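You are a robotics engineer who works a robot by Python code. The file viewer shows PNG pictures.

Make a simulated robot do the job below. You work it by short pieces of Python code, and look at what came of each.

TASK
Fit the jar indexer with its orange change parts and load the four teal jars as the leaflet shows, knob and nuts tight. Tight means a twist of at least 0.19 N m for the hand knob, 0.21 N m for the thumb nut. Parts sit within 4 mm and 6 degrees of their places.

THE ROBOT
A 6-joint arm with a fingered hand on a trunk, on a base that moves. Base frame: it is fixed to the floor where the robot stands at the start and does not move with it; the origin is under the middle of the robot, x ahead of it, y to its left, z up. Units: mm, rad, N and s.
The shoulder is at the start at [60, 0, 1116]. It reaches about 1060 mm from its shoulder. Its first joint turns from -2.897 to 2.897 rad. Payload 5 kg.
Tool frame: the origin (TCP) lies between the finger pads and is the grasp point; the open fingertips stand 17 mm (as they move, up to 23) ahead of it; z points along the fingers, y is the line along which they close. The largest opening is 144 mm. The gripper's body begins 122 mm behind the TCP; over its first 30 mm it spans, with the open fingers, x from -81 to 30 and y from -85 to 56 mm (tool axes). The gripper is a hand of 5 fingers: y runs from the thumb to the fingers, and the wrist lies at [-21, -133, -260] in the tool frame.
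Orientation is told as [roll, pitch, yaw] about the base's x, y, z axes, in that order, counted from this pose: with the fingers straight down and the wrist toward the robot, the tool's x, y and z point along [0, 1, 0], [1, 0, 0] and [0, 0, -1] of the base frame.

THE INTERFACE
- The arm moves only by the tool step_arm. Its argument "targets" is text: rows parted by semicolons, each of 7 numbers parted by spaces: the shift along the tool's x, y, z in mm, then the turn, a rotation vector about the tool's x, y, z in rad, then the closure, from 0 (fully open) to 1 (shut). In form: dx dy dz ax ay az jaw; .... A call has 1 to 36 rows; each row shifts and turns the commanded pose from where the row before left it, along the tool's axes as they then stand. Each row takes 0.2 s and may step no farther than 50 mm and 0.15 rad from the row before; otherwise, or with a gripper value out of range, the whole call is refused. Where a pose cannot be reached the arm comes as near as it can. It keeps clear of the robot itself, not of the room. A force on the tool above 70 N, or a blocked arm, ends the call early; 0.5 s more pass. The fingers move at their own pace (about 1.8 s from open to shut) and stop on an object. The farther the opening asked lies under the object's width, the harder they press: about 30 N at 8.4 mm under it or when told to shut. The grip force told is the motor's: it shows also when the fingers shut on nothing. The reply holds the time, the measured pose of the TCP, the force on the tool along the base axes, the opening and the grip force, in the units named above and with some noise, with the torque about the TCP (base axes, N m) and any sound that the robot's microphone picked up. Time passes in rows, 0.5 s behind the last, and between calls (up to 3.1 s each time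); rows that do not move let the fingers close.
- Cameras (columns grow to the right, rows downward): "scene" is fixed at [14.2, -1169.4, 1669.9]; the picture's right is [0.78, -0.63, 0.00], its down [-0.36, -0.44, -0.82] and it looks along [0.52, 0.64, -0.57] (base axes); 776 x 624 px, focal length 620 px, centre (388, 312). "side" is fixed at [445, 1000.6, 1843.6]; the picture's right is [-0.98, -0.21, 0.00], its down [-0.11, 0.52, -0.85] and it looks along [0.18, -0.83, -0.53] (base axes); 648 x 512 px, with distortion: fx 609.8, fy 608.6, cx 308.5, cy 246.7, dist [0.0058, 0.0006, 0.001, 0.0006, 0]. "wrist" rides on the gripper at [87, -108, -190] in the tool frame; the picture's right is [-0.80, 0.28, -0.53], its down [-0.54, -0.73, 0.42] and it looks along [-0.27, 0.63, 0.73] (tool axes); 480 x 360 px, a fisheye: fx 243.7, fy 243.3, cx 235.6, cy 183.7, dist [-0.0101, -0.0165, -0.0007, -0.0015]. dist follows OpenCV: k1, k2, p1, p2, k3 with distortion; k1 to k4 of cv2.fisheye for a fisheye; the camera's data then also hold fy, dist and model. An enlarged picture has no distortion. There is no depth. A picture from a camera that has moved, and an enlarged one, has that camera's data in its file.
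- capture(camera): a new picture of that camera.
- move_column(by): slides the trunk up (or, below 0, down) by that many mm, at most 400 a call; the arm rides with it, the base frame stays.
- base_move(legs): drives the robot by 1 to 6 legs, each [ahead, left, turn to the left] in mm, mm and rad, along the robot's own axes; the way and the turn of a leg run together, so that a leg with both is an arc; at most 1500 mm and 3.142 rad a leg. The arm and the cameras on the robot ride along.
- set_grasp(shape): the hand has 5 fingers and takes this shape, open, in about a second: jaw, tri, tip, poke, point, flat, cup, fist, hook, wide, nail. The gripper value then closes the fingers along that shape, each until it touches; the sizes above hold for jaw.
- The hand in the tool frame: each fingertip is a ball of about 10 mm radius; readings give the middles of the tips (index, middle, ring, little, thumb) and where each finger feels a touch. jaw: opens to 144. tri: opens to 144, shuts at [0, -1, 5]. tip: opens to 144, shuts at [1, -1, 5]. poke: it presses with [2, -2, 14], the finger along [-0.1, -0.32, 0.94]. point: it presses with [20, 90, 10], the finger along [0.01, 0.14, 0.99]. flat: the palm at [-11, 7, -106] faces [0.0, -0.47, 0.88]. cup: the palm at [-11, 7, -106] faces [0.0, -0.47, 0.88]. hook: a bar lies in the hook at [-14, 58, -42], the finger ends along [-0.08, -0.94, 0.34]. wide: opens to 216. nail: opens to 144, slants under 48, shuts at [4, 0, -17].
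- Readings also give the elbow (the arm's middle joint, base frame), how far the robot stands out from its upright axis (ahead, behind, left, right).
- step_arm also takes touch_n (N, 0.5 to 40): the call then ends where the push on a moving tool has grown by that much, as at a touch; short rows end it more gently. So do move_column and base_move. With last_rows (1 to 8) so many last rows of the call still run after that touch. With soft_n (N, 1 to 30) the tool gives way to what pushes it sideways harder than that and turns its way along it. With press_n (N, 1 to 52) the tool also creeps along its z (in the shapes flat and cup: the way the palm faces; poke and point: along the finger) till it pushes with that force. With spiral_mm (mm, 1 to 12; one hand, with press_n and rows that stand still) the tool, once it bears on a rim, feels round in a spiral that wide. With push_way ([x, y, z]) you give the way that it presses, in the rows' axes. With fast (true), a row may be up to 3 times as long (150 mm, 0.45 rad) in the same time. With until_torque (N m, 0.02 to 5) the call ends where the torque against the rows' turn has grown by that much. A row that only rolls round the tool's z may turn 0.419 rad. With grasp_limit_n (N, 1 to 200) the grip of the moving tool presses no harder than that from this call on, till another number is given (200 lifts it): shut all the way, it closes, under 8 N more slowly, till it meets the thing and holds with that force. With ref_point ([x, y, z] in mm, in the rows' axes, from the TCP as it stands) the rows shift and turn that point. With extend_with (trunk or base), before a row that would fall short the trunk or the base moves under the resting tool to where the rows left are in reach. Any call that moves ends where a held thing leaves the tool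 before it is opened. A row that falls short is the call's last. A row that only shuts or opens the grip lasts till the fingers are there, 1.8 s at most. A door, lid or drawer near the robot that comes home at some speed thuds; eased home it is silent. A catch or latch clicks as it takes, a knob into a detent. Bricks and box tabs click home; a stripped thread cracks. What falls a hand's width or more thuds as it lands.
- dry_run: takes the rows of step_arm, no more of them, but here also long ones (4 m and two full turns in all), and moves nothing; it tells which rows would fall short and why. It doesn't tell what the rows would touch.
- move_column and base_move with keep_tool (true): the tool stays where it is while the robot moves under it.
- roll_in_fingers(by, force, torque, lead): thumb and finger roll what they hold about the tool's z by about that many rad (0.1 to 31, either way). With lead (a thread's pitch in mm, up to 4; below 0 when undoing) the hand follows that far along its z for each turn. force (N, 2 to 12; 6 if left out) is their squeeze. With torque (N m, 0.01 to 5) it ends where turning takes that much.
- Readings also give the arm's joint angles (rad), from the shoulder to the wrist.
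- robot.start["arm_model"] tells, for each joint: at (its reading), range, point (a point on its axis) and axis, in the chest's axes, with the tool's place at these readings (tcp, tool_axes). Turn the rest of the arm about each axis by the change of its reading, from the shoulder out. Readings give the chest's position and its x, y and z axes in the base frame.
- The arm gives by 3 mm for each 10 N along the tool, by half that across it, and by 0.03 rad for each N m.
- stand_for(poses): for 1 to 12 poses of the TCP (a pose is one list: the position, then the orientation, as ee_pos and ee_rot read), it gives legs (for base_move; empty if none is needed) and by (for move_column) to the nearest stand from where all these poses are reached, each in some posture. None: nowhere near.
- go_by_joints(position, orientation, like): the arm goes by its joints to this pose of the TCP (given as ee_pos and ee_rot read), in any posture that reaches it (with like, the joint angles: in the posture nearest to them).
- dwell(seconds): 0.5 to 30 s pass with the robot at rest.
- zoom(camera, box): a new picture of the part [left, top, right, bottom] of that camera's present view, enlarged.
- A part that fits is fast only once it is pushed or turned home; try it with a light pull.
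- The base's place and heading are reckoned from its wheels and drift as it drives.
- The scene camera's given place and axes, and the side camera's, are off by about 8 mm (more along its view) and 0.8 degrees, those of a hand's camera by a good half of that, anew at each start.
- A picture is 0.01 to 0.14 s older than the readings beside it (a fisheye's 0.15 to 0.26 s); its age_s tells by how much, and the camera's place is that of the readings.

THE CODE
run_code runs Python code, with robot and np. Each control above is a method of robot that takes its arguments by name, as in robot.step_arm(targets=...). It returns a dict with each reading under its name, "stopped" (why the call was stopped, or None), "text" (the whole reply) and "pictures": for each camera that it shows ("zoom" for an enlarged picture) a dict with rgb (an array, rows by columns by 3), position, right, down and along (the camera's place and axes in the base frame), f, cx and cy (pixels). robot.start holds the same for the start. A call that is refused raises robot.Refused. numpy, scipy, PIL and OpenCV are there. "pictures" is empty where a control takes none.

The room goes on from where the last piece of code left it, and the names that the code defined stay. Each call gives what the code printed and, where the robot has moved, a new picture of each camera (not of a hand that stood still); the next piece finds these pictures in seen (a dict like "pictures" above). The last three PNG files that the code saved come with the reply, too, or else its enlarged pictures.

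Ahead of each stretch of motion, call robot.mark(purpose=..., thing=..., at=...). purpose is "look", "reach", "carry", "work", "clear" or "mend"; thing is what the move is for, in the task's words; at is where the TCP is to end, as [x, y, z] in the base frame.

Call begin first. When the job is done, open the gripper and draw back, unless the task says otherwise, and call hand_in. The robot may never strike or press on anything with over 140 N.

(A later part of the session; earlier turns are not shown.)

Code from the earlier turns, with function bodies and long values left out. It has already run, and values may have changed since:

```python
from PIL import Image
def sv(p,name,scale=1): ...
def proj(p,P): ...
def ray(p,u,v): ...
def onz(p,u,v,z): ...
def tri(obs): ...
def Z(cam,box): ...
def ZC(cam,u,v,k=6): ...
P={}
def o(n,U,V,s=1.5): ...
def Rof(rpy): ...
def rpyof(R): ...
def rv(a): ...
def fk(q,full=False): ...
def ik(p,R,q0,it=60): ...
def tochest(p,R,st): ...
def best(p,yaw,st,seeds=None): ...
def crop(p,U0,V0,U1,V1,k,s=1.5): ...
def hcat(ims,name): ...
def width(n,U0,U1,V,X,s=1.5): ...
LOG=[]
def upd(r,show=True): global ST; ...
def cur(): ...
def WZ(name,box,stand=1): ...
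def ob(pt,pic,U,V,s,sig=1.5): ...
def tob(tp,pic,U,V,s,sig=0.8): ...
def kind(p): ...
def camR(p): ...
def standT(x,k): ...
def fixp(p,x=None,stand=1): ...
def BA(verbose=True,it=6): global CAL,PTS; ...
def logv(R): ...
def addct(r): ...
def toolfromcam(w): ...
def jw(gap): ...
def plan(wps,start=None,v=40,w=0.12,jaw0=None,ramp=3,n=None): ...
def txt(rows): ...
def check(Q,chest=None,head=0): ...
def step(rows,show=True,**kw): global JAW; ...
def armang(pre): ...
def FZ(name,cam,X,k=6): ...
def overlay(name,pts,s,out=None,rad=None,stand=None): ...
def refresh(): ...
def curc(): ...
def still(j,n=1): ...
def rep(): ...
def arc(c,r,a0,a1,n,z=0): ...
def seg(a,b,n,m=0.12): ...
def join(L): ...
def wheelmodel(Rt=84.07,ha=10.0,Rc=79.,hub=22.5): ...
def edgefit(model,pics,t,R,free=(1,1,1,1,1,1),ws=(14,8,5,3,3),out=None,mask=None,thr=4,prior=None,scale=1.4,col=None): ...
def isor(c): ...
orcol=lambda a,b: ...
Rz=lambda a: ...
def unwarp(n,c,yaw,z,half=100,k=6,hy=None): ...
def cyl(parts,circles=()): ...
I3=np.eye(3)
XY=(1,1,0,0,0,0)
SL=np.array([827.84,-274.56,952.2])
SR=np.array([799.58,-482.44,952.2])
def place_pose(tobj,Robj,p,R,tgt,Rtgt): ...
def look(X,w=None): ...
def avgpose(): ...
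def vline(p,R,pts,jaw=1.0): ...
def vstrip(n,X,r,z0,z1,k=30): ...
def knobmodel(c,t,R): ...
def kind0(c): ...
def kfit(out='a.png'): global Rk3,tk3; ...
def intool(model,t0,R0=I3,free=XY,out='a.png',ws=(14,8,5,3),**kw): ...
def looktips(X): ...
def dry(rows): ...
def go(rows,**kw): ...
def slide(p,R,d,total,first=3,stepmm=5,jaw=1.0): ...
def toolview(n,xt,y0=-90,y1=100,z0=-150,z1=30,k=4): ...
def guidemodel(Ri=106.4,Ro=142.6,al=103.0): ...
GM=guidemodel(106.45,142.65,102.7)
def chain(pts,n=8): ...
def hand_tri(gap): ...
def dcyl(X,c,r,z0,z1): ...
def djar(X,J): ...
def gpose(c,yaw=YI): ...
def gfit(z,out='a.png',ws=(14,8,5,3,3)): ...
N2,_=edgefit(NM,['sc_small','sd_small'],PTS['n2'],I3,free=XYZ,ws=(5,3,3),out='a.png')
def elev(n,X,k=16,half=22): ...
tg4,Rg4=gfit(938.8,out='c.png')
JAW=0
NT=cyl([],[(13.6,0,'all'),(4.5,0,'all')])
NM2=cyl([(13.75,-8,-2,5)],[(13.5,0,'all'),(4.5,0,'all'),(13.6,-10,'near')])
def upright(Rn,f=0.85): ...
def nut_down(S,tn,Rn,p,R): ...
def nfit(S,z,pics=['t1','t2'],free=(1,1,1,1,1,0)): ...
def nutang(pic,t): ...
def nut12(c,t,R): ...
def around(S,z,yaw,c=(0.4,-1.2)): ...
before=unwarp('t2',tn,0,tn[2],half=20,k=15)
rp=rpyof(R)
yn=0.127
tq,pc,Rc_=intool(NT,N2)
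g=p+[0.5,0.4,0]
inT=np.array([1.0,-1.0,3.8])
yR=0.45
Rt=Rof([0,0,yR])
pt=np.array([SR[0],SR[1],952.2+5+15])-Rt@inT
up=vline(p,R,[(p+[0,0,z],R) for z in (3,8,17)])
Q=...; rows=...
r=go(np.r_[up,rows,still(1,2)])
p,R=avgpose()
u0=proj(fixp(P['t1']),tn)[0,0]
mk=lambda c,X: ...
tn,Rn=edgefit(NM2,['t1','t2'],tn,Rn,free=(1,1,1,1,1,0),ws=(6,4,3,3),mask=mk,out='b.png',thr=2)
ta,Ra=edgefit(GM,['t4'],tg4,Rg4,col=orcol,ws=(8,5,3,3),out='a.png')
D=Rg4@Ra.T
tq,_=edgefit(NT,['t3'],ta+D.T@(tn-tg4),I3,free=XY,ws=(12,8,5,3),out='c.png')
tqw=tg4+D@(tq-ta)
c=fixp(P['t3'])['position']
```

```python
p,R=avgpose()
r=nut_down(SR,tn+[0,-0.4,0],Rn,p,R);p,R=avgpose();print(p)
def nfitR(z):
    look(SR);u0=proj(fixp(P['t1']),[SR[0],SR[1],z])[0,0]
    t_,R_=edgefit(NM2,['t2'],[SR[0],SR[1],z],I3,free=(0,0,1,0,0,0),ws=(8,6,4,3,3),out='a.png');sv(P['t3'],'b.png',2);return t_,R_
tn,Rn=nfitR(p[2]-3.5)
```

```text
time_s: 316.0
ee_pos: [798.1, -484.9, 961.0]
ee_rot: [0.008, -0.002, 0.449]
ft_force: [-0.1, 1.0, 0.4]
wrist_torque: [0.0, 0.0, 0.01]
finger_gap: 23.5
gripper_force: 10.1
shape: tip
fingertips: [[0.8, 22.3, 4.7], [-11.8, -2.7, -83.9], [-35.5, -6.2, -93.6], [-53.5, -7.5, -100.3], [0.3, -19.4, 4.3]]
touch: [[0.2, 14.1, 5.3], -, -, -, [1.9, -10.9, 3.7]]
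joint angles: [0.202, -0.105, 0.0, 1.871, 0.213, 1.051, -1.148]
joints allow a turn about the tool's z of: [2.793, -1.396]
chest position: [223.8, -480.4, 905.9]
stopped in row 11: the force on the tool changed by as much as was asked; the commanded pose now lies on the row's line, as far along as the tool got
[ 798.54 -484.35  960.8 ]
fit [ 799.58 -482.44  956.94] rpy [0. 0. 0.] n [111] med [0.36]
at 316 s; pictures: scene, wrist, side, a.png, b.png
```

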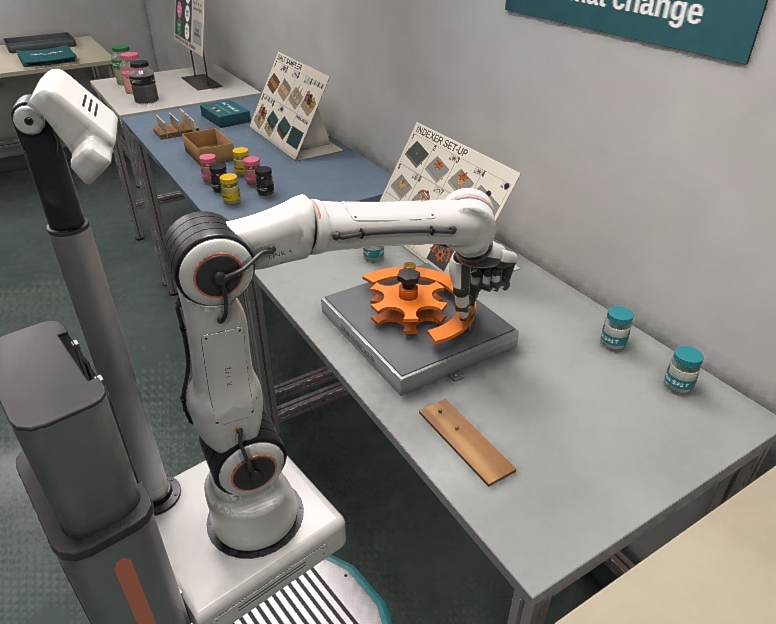

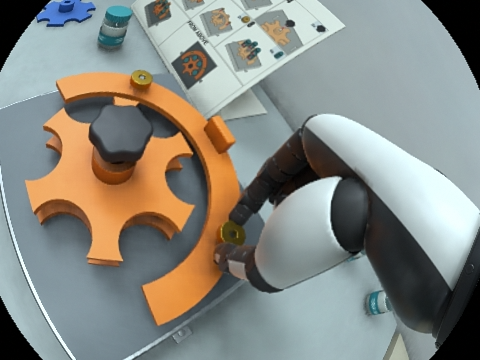

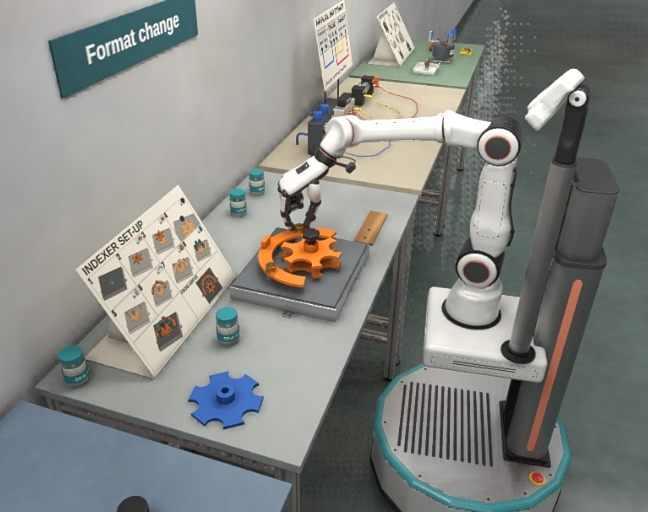

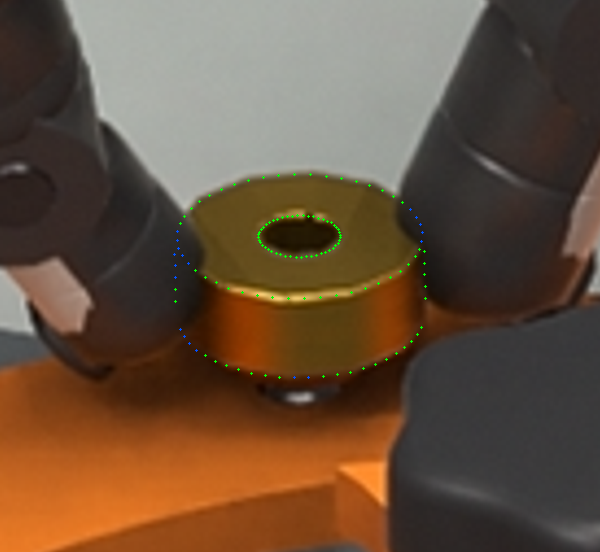

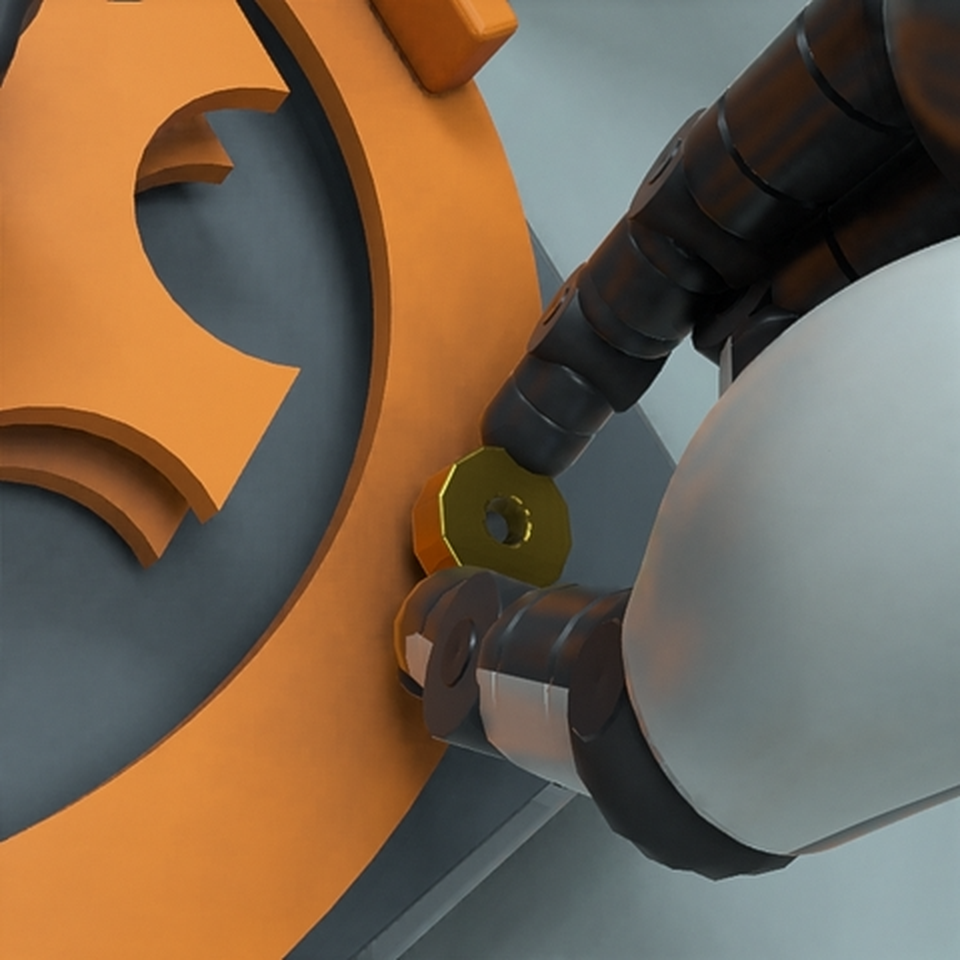

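```python
robot.mark(purpose='work',thing='second thumb nut',at=[798.5,-484,957.5])
r=upd(robot.roll_in_fingers(by=16.5,force=8,lead=1.25))
tn,Rn=nfitR(953.5)
p,R=avgpose()
tq,pc,Rc_=intool(NT,np.array([SR[0],SR[1],tn[2]]),out='c.png');print('nut in tool',Rc_.T@(tq-pc),R.T@(np.array([SR[0],SR[1],tn[2]])-p))
```

```text
time_s: 357.8
ee_pos: [798.4, -484.0, 957.8]
ee_rot: [0.008, -0.002, 0.449]
ft_force: [0.2, 0.2, -0.8]
wrist_torque: [0.0, 0.01, -0.01]
finger_gap: 31.8
gripper_force: 0.0
shape: tip
fingertips: [[9.6, 25.2, 6.0], [-11.6, -4.7, -72.5], [-36.5, -8.8, -82.8], [-51.8, -10.8, -93.1], [-6.5, -23.3, 4.0]]
joint angles: [0.201, -0.105, 0.0, 1.88, 0.218, 1.042, -1.148]
chest position: [223.8, -480.5, 905.9]
fingers rolled: 16.476
strokes: 21
fit [ 799.58 -482.44  953.71] rpy [0. 0. 0.] n [123] med [0.25]
fit [ 799.89 -481.69  953.71] rpy [0. 0. 0.] n [96] med [0.27]
nut in tool [-0.59  2.61  3.25] [-0.13  1.86  3.67]
at 358 s; pictures: scene, wrist, side, a.png, b.png, c.png
```

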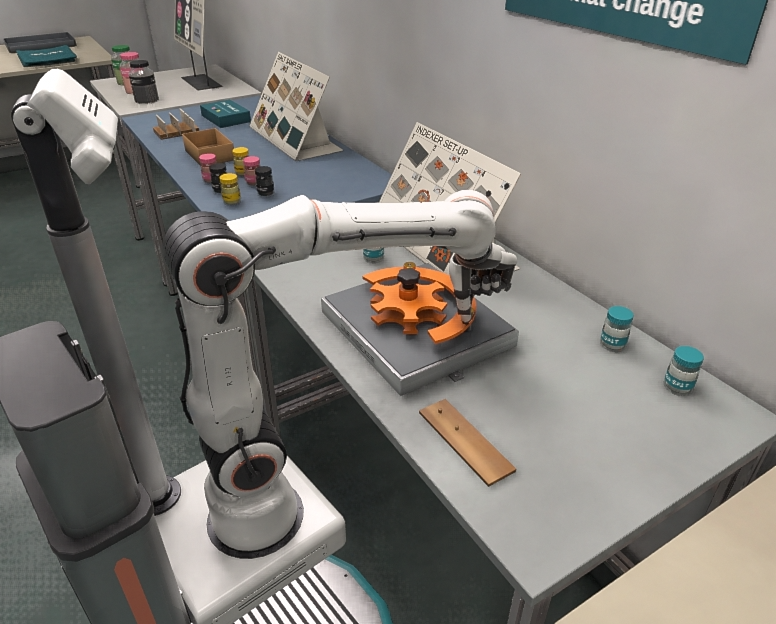

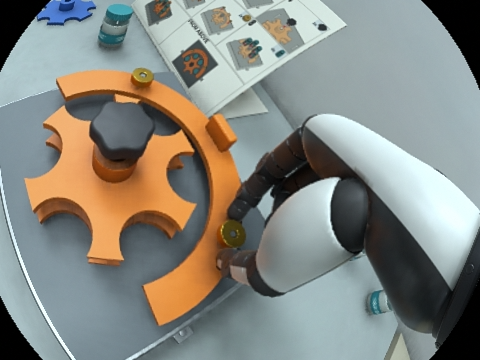

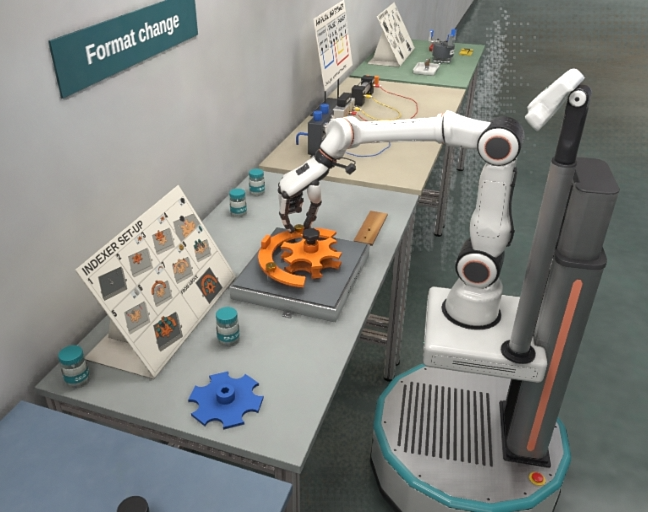

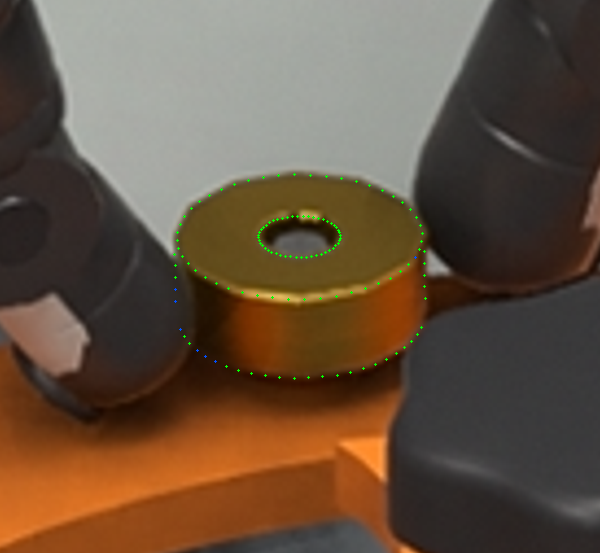

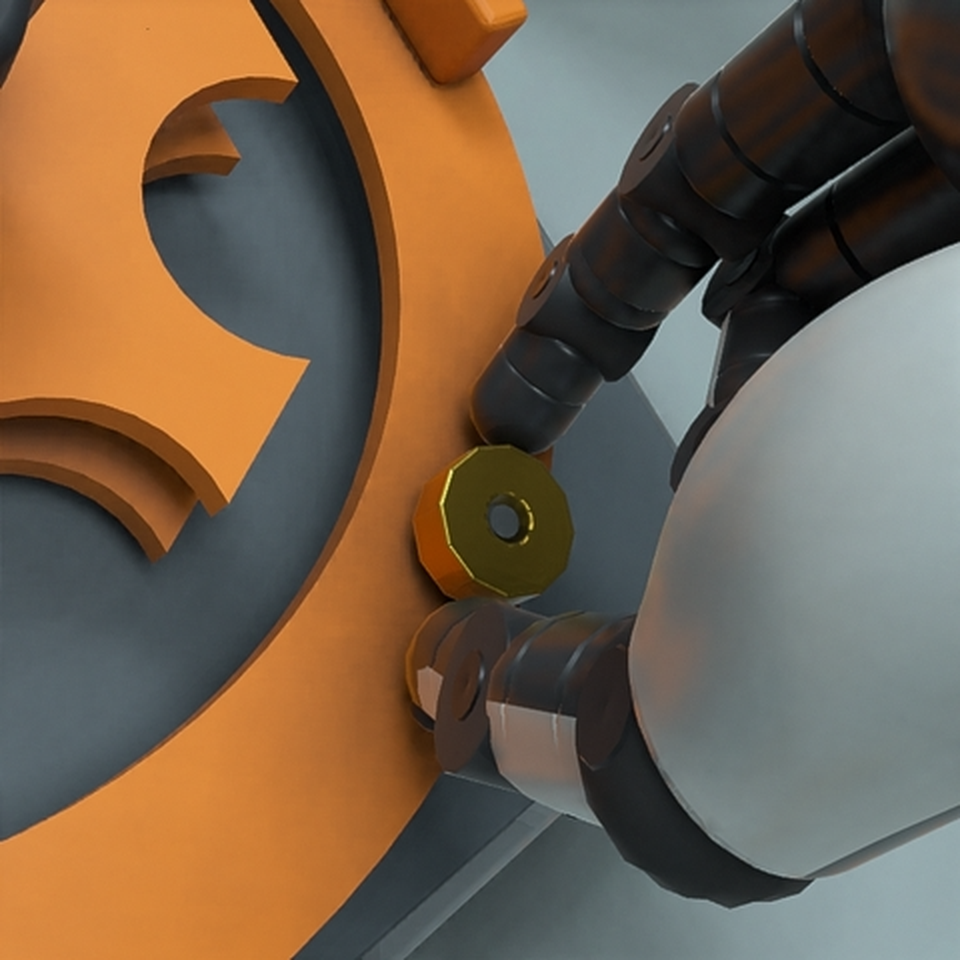

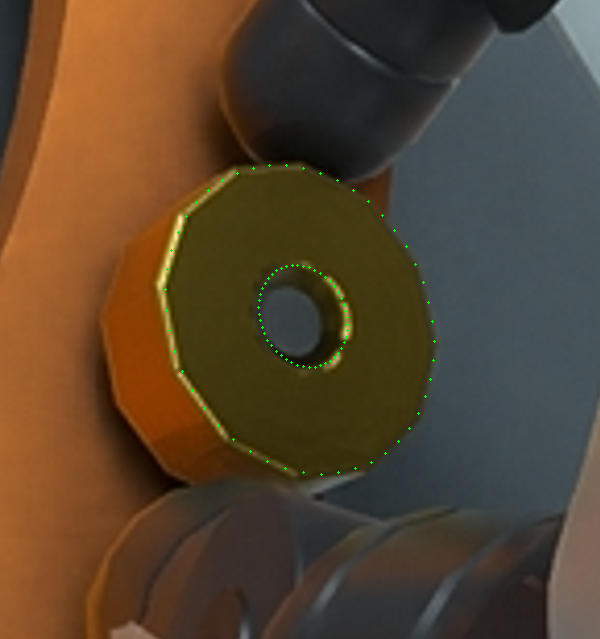

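```python
import inspect
print(cur(), JAW)
```

```text
(array([ 798.4, -484. ,  957.8]), array([[-0.43,  0.9 , -0.  ],
       [ 0.9 ,  0.43,  0.01],
       [ 0.01,  0.  , -1.  ]])) 1.0
at 358 s; pictures: none, as the robot has not moved
```

```python
robot.mark(purpose='work',thing='right thumb nut',at=[800.5,-483.2,957.5])
j=jw(33)
rows=np.array([[-0.25,1.2,0.1,0,0,0,j],[-0.25,1.2,0.1,0,0,0,j],[0,0,0,0,0,0,j],[0,0,0,0,0,0,j]])
r=go(rows)
looktips([SR[0],SR[1],953])
```

```text
time_s: 358.8
ee_pos: [800.8, -482.4, 956.2]
ee_rot: [0.008, -0.002, 0.449]
ft_force: [0.3, -0.2, -0.9]
mean force: [-0.35, -0.33, 0.49]
wrist_torque: [0.01, 0.0, 0.04]
finger_gap: 34.0
gripper_force: 0.2
shape: tip
fingertips: [[0.3, 27.5, 6.2], [-12.9, -4.7, -67.3], [-35.8, -10.2, -79.3], [-51.0, -12.2, -88.2], [-0.6, -27.1, 3.4]]
joint angles: [0.197, -0.098, 0.0, 1.873, 0.216, 1.04, -1.145]
joints allow a turn about the tool's z of: [2.793, -1.396]
chest position: [223.8, -480.5, 905.9]
[ 800.59 -482.79  956.8 ] [ 0.49 -0.12 25.65]
at 359 s; pictures: scene, wrist, side, b.png
```

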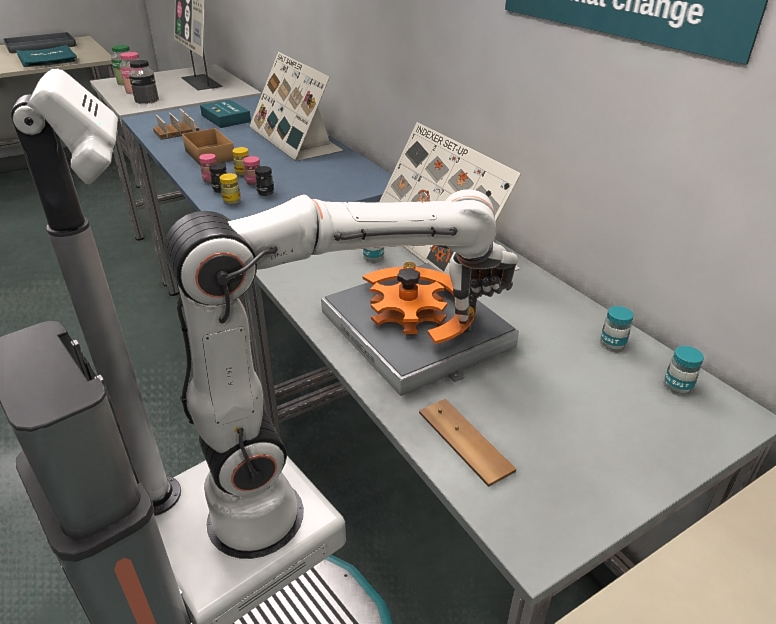

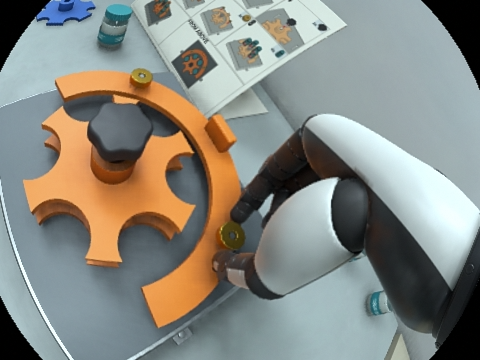

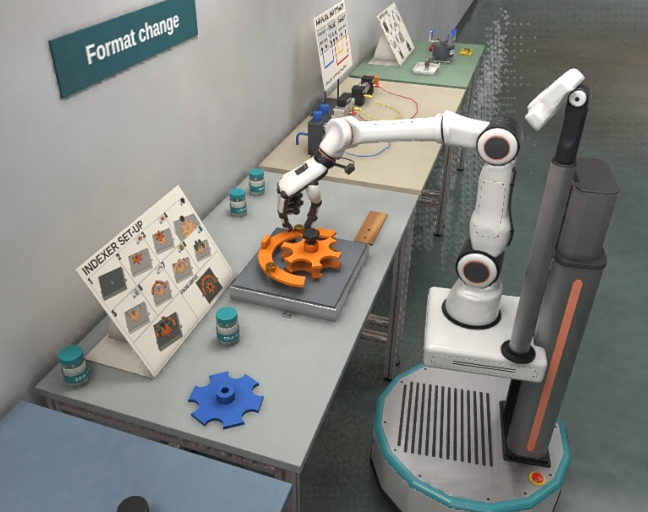

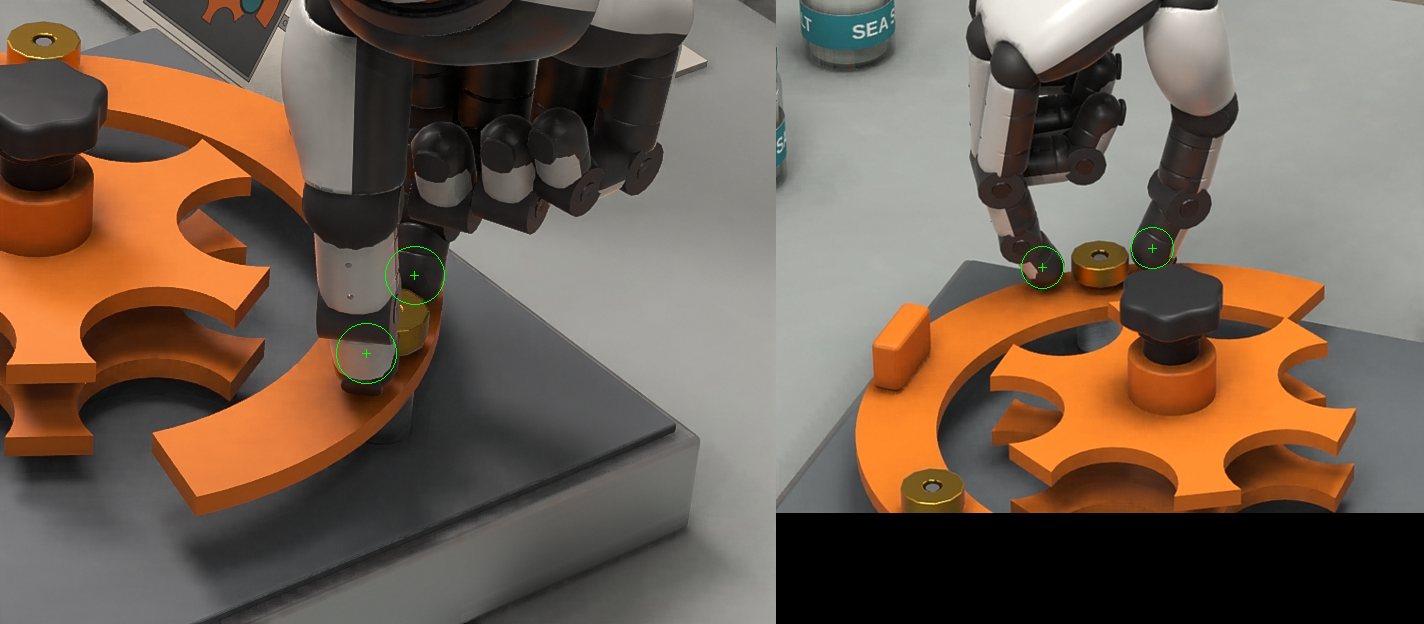

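```python
rows=still(1,5);rows[0,2]=-0.6
r=go(rows,grasp_limit_n=20)
print({k:v for k,v in r.items() if 'touch' in k})
```

```text
time_s: 360.8
ee_pos: [800.7, -482.6, 955.9]
ee_rot: [0.008, -0.002, 0.447]
ft_force: [-1.1, -0.9, -0.3]
mean force: [-0.48, -0.62, -0.17]
wrist_torque: [0.01, 0.0, -0.03]
finger_gap: 24.9
gripper_force: 20.3
shape: tip
fingertips: [[1.6, 20.7, 4.6], [-12.7, -5.4, -81.2], [-35.1, -8.1, -91.6], [-51.9, -9.2, -100.3], [-1.6, -23.0, 4.3]]
touch: [[3.1, 12.1, 5.8], -, -, -, [-1.0, -13.9, 3.9]]
joint angles: [0.197, -0.098, 0.0, 1.874, 0.216, 1.038, -1.145]
joints allow a turn about the tool's z of: [2.793, -1.396]
chest position: [223.8, -480.6, 905.9]
{'touch': [[3.1, 12.1, 5.8], None, None, None, [-1.0, -13.9, 3.9]]}
at 361 s; pictures: scene, wrist, side
```

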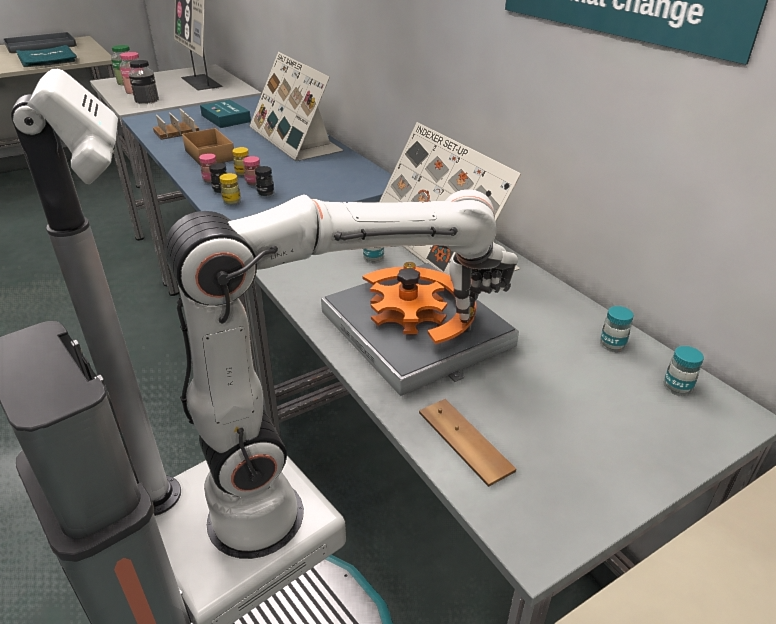

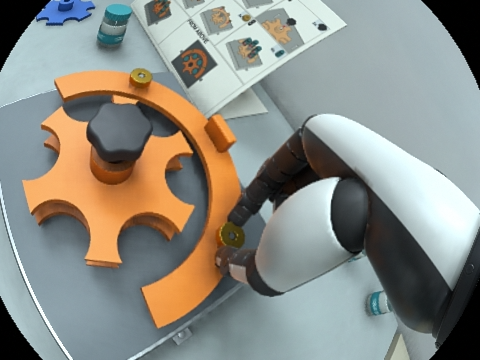

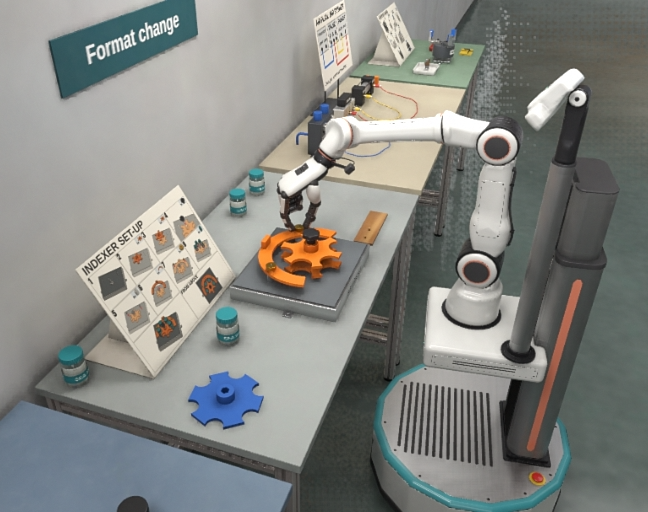

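```python
rows=np.tile([0,0,0,0,0,0.025,1.],(32,1));rows[:4,2]=-0.15
r=go(rows,until_torque=0.3,ref_point=[0.8,-1.0,0])
print(r['stopped'])
```

```text
time_s: 367.5
ee_pos: [800.5, -484.1, 956.8]
ee_rot: [0.013, 0.0, -0.346]
ft_force: [-0.1, 0.1, 0.9]
wrist_torque: [0.0, -0.01, 0.06]
finger_gap: 22.8
gripper_force: 8.9
shape: tip
fingertips: [[0.5, 20.1, 4.9], [-11.9, -2.9, -83.0], [-34.4, -6.3, -93.1], [-52.9, -8.0, -101.4], [0.0, -22.7, 4.6]]
touch: [[1.0, 12.0, 4.3], -, -, -, [-0.7, -13.9, 3.5]]
joint angles: [-0.049, -0.188, 0.0, 1.96, -0.559, 0.915, 0.314]
joints allow a turn about the tool's z of: [2.094, -2.269]
chest position: [223.7, -480.3, 905.9]
None
at 367 s; pictures: scene, wrist, side
```

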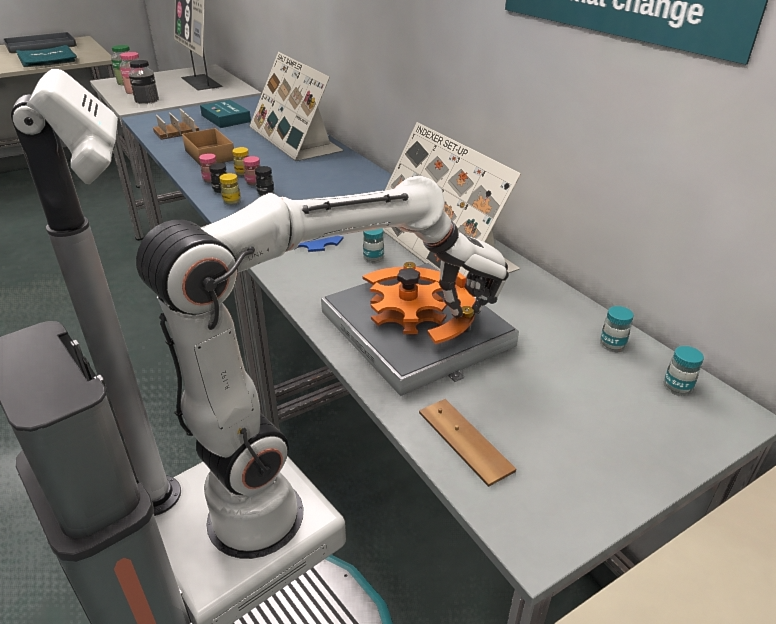

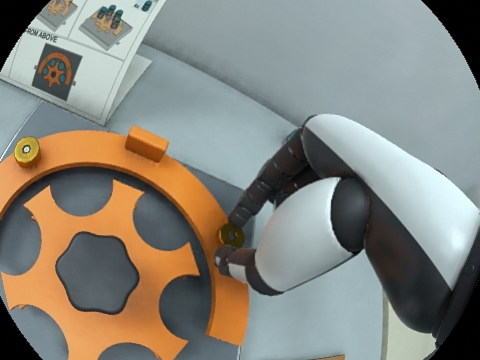

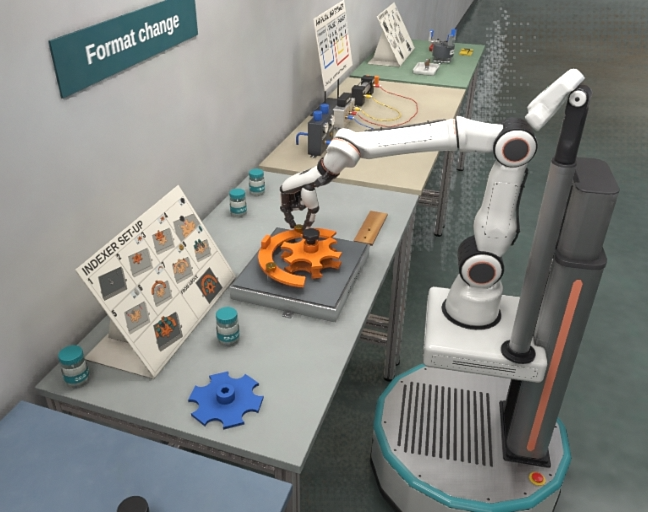

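```python
for L in LOG[-28:]:
    print(L['time_s'],np.round(L['ee_pos'],1),round(L['ee_rot'][2],3),'gap',L['finger_gap'],'gf',L['gripper_force'],'T',L['wrist_torque'],L.get('stopped'), L.get('touch'))
look([SR[0],SR[1],953]);hcat([P['t1']['rgb'],P['t3']['rgb']],'b.png')
```

```text
199.4 [ 867.  -421.2 1018.9] -0.002 gap 130.0 gf 0.0 T [-0.01, 0.03, 0.0] None None
203.3 [ 605.9 -698.9  910.7] 0.646 gap 40.6 gf 0.0 T [-0.01, 0.02, -0.01] None None
205.3 [ 607.1 -696.8  885.6] 0.654 gap 36.6 gf 0.1 T [0.0, 0.01, 0.02] stopped in row 6: the force on the tool changed by as much as was asked; the commanded pose now lies on the row's line, as far along as the tool got [[3.4, 30.4, 17.5], None, None, None, [5.2, -34.1, 17.3]]
206.0 [ 607.2 -696.5  886.1] 0.654 gap 24.1 gf 2.6 T [0.06, -0.06, 0.01] None [[3.0, 22.2, 14.2], None, None, None, [1.3, -13.3, 4.7]]
207.1 [ 606.6 -696.5  886. ] 0.654 gap 22.4 gf 10.0 T [0.05, -0.05, 0.0] None [[1.9, 16.8, 8.3], None, None, None, [0.6, -13.6, 3.5]]
212.6 [ 828.6 -276.4  975.1] -0.1 gap 22.4 gf 10.4 T [-0.01, -0.03, 0.03] None [[0.6, 13.9, 5.3], None, None, None, [1.0, -14.1, 4.5]]
215.6 [ 828.3 -275.1  960.5] -0.1 gap 22.6 gf 10.4 T [0.01, 0.0, 0.01] stopped in row 11: the force on the tool changed by as much as was asked; the commanded pose now lies on the row's line, as far along as the tool got [[-1.0, 13.9, 5.8], None, None, None, [1.3, -14.5, 4.7]]
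234.2 [ 827.8 -274.8  959.4] -0.101 gap 29.1 gf 0.1 T [0.0, 0.01, -0.04] None None
268.6 [ 827.3 -277.3  956.3] -0.096 gap 33.8 gf 0.1 T [-0.06, 0.01, 0.07] it turns too hard, or the strokes slip, at about 0.34 N m [None, None, None, None, [-1.7, -30.9, 17.1]]
272.1 [ 829.6 -278.8  955.8] -0.098 gap 12.7 gf 24.5 T [-0.07, 0.07, 0.13] None [[0.6, 12.0, 4.2], None, None, None, [-6.2, -12.8, 6.1]]
274.8 [ 827.9 -286.7  956.3] -0.234 gap 11.6 gf 25.4 T [-0.18, 0.16, 0.04] stopped in row 8: the torque grew by the amount asked; the commanded pose is now the measured one [[6.0, 9.9, 3.7], None, None, None, [-0.2, -12.8, 8.9]]
278.0 [ 829.4 -281.6  955.9] -0.235 gap 36.2 gf 0.0 T [-0.16, 0.0, 0.3] None [None, None, None, None, [-1.0, -34.0, 16.4]]
281.6 [ 826.9 -271.4  963.7] 0.996 gap 32.1 gf 0.1 T [-0.02, -0.02, -0.01] None None
284.7 [ 830.9 -274.5  955.9] 0.998 gap 23.7 gf 20.3 T [0.02, -0.03, -0.05] None [[1.6, 13.0, 5.0], None, None, None, [-0.6, -15.2, 4.0]]
293.4 [ 829.2 -274.5  957.8] 0.329 gap 21.3 gf 19.8 T [0.02, -0.02, 0.26] stopped in row 28: the torque grew by the amount asked; the commanded pose is now the measured one [[-1.1, 12.1, 6.0], None, None, None, [2.1, -15.3, 4.2]]
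296.8 [ 829.  -274.6  958. ] 0.203 gap 21.0 gf 20.4 T [0.01, 0.02, 0.32] stopped in row 8: the torque grew by the amount asked; the commanded pose is now the measured one [[-0.7, 13.3, 6.0], None, None, None, [1.9, -14.9, 4.8]]
297.3 [ 829.  -274.6  958. ] 0.201 gap 21.0 gf 20.0 T [-0.01, -0.02, 0.35] None [[-1.0, 13.6, 6.5], None, None, None, [2.7, -14.4, 5.1]]
297.8 [ 829.  -274.7  958. ] 0.203 gap 21.0 gf 20.4 T [0.01, -0.04, 0.38] None [[-0.6, 13.1, 5.8], None, None, None, [3.1, -15.0, 4.9]]
300.5 [ 830.5 -275.   995.8] 0.192 gap 35.0 gf 0.1 T [0.0, 0.04, 0.01] None None
304.9 [ 599.9 -748.5  906.7] 0.131 gap 38.3 gf 0.0 T [-0.01, -0.01, -0.02] None None
306.4 [ 601.4 -748.   886. ] 0.123 gap 36.6 gf 0.1 T [0.01, -0.03, 0.0] None None
308.1 [ 601.5 -748.1  885.9] 0.123 gap 24.1 gf 9.9 T [-0.02, 0.02, 0.03] None [[0.2, 13.9, 5.1], None, None, None, [1.2, -12.4, 5.2]]
312.9 [ 799.6 -482.3  972.9] 0.449 gap 23.5 gf 9.6 T [0.0, 0.0, 0.0] None [[-0.1, 13.9, 5.0], None, None, None, [1.6, -11.9, 4.3]]
316.0 [ 798.1 -484.9  961. ] 0.449 gap 23.5 gf 10.1 T [0.0, 0.0, 0.01] stopped in row 11: the force on the tool changed by as much as was asked; the commanded pose now lies on the row's line, as far along as the tool got [[0.2, 14.1, 5.3], None, None, None, [1.9, -10.9, 3.7]]
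357.8 [ 798.4 -484.   957.8] 0.449 gap 31.8 gf 0.0 T [0.0, 0.01, -0.01] None None
358.8 [ 800.8 -482.4  956.2] 0.449 gap 34.0 gf 0.2 T [0.01, 0.0, 0.04] None None
360.8 [ 800.7 -482.6  955.9] 0.447 gap 24.9 gf 20.3 T [0.01, 0.0, -0.03] None [[3.1, 12.1, 5.8], None, None, None, [-1.0, -13.9, 3.9]]
367.5 [ 800.5 -484.1  956.8] -0.346 gap 22.8 gf 8.9 T [0.0, -0.01, 0.06] None [[1.0, 12.0, 4.3], None, None, None, [-0.7, -13.9, 3.5]]
Traceback (most recent call last):
  File "code82", line 3, in <module>
    look([SR[0],SR[1],953]);hcat([P['t1']['rgb'],P['t3']['rgb']],'b.png')
                            ~~~~^^^^^^^^^^^^^^^^^^^^^^^^^^^^^^^^^^^^^^^^^
  File "code12", line 11, in hcat
    W=sum(i.width for i in ims);H=max(i.height for i in ims);o_=Image.new('RGB',(W,H));x=0
  File "code12", line 11, in <genexpr>
    W=sum(i.width for i in ims);H=max(i.height for i in ims);o_=Image.new('RGB',(W,H));x=0
          ^^^^^^^
AttributeError: 'numpy.ndarray' object has no attribute 'width'
at 367 s; pictures: 455_zoom.png, 456_zoom.png, 457_zoom.png
```

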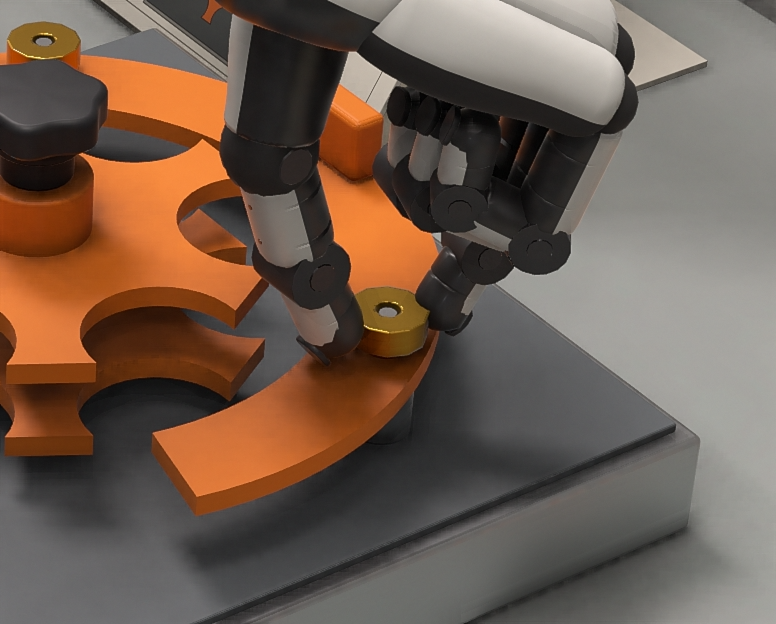

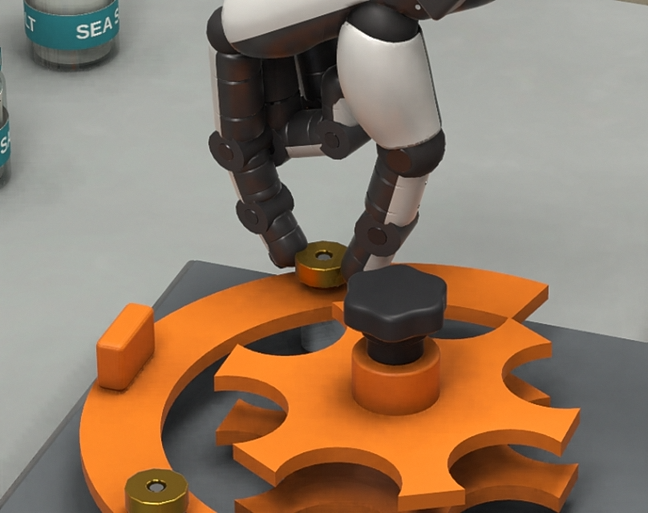

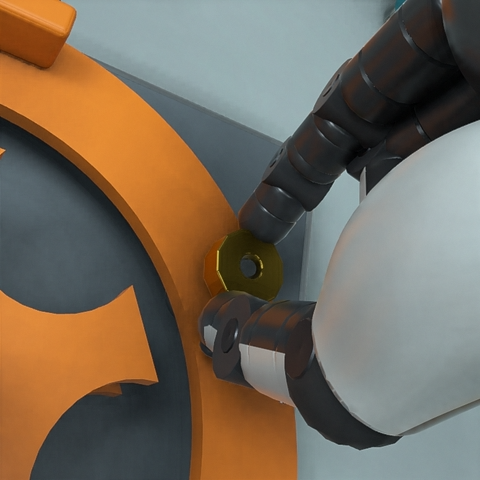

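```python
rows=np.tile([0,0,0,0,0,0.025,1.],(28,1))
r=go(rows,until_torque=0.27,ref_point=[0.3,-1.0,0],grasp_limit_n=20)
print(r['stopped'])
```

```text
time_s: 373.5
ee_pos: [799.2, -483.3, 957.5]
ee_rot: [0.005, 0.004, -1.04]
ft_force: [-0.3, 1.1, 0.4]
wrist_torque: [-0.01, -0.05, 0.02]
finger_gap: 22.0
gripper_force: 8.7
shape: tip
fingertips: [[0.5, 20.0, 6.6], [-11.7, -2.6, -84.3], [-34.4, -6.3, -93.1], [-52.9, -8.0, -101.4], [0.3, -22.2, 3.7]]
touch: [[0.7, 11.4, 5.9], -, -, -, [-0.5, -13.9, 4.2]]
joint angles: [-0.227, -0.026, 0.0, 1.794, -1.066, 1.456, 1.03]
joints allow a turn about the tool's z of: [1.396, -2.967]
chest position: [223.8, -480.2, 905.9]
None
at 373 s; pictures: scene, wrist, side
```

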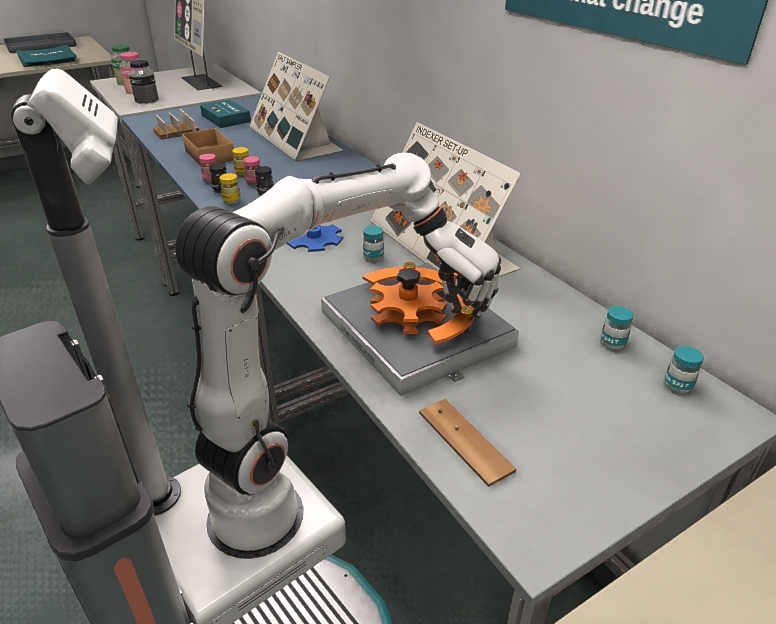

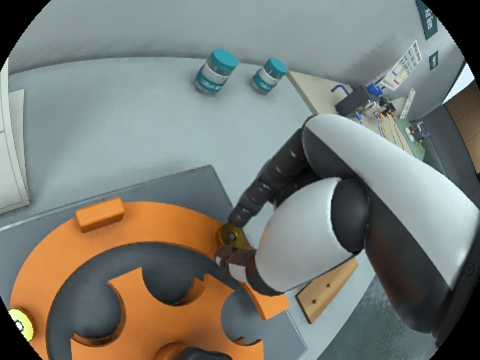

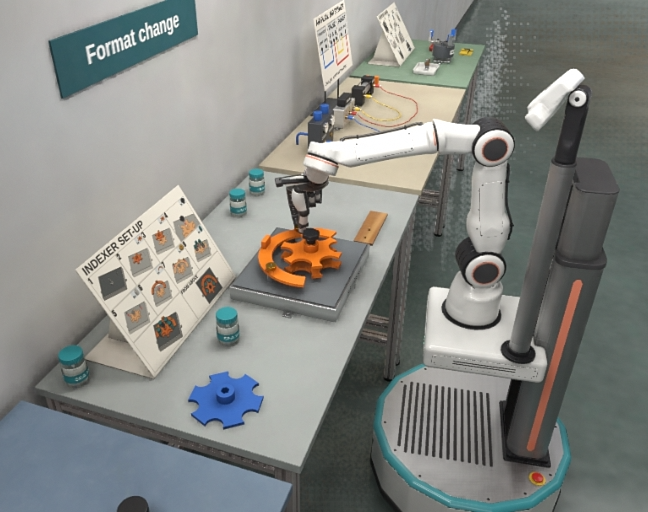

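```python
look([SR[0],SR[1],953])
FZ('l1','scene',[SL[0],SL[1],953]);FZ('l2','side',[SL[0],SL[1],953])
a=Image.fromarray(P['t1']['rgb']);b=Image.fromarray(P['l1']['rgb']);c=Image.fromarray(P['t2']['rgb']);d=Image.fromarray(P['l2']['rgb'])
def cc(im,h=60,k=4):
    w,H=im.size;return im.crop((w//2-h,H//2-h,w//2+h,H//2+h)).resize((2*h*k,2*h*k),Image.BICUBIC)
hcat([cc(a,70,3),cc(b,70,3),cc(c,70,3),cc(d,70,3)],'b.png')
```

```text
at 373 s; pictures: b.png
```

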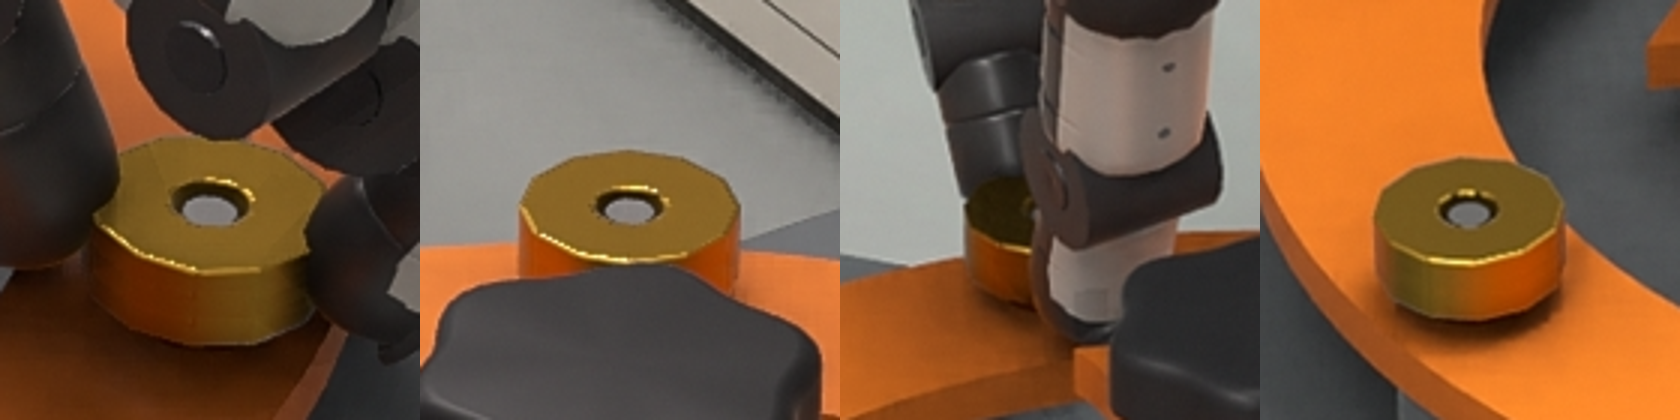

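```python
robot.mark(purpose='work',thing='right thumb nut',at=[800.2,-481.8,957.3])
j=jw(34)
r=step(still(j,1),show=False)
p,R=avgpose()
yaw=0.75
Rt=Rof([0.005,0,yaw]);pt=np.array([SR[0],SR[1],957.3])-Rt@np.array([0.6,-1.0,0])
print(p,pt)
rows,Q=plan([((p+pt)/2+[0,0,3],[0.005,0,(yaw+rpyof(R)[2])/2],j),(pt,[0.005,0,yaw],j)],start=(p,R),w=0.14,ramp=2)
r=go(rows)
looktips([SR[0],SR[1],953])
p,R=avgpose();print('nut in tool',R.T@(np.array([SR[0],SR[1],953])-p))
```

```text
[ 800.37 -484.17  956.32] [ 800.72 -482.2   957.3 ]
time_s: 378.2
ee_pos: [800.0, -482.7, 959.1]
ee_rot: [0.003, 0.001, 0.746]
ft_force: [-0.5, 0.6, 1.6]
wrist_torque: [-0.02, 0.01, 0.01]
finger_gap: 35.5
gripper_force: 0.1
shape: tip
fingertips: [[0.0, 27.2, 6.0], [-12.7, -5.9, -67.4], [-34.8, -8.7, -79.5], [-51.4, -12.7, -88.5], [-0.1, -27.4, 4.0]]
joint angles: [0.244, -0.009, 0.0, 1.775, 0.262, 1.265, -1.557]
joints allow a turn about the tool's z of: [3.142, -1.222]
chest position: [223.9, -480.6, 905.9]
[ 799.3  -482.18  958.9 ] [ 0.26  0.02 42.69]
nut in tool [-0.41  0.03  5.9 ]
at 378 s; pictures: scene, wrist, side, b.png
```

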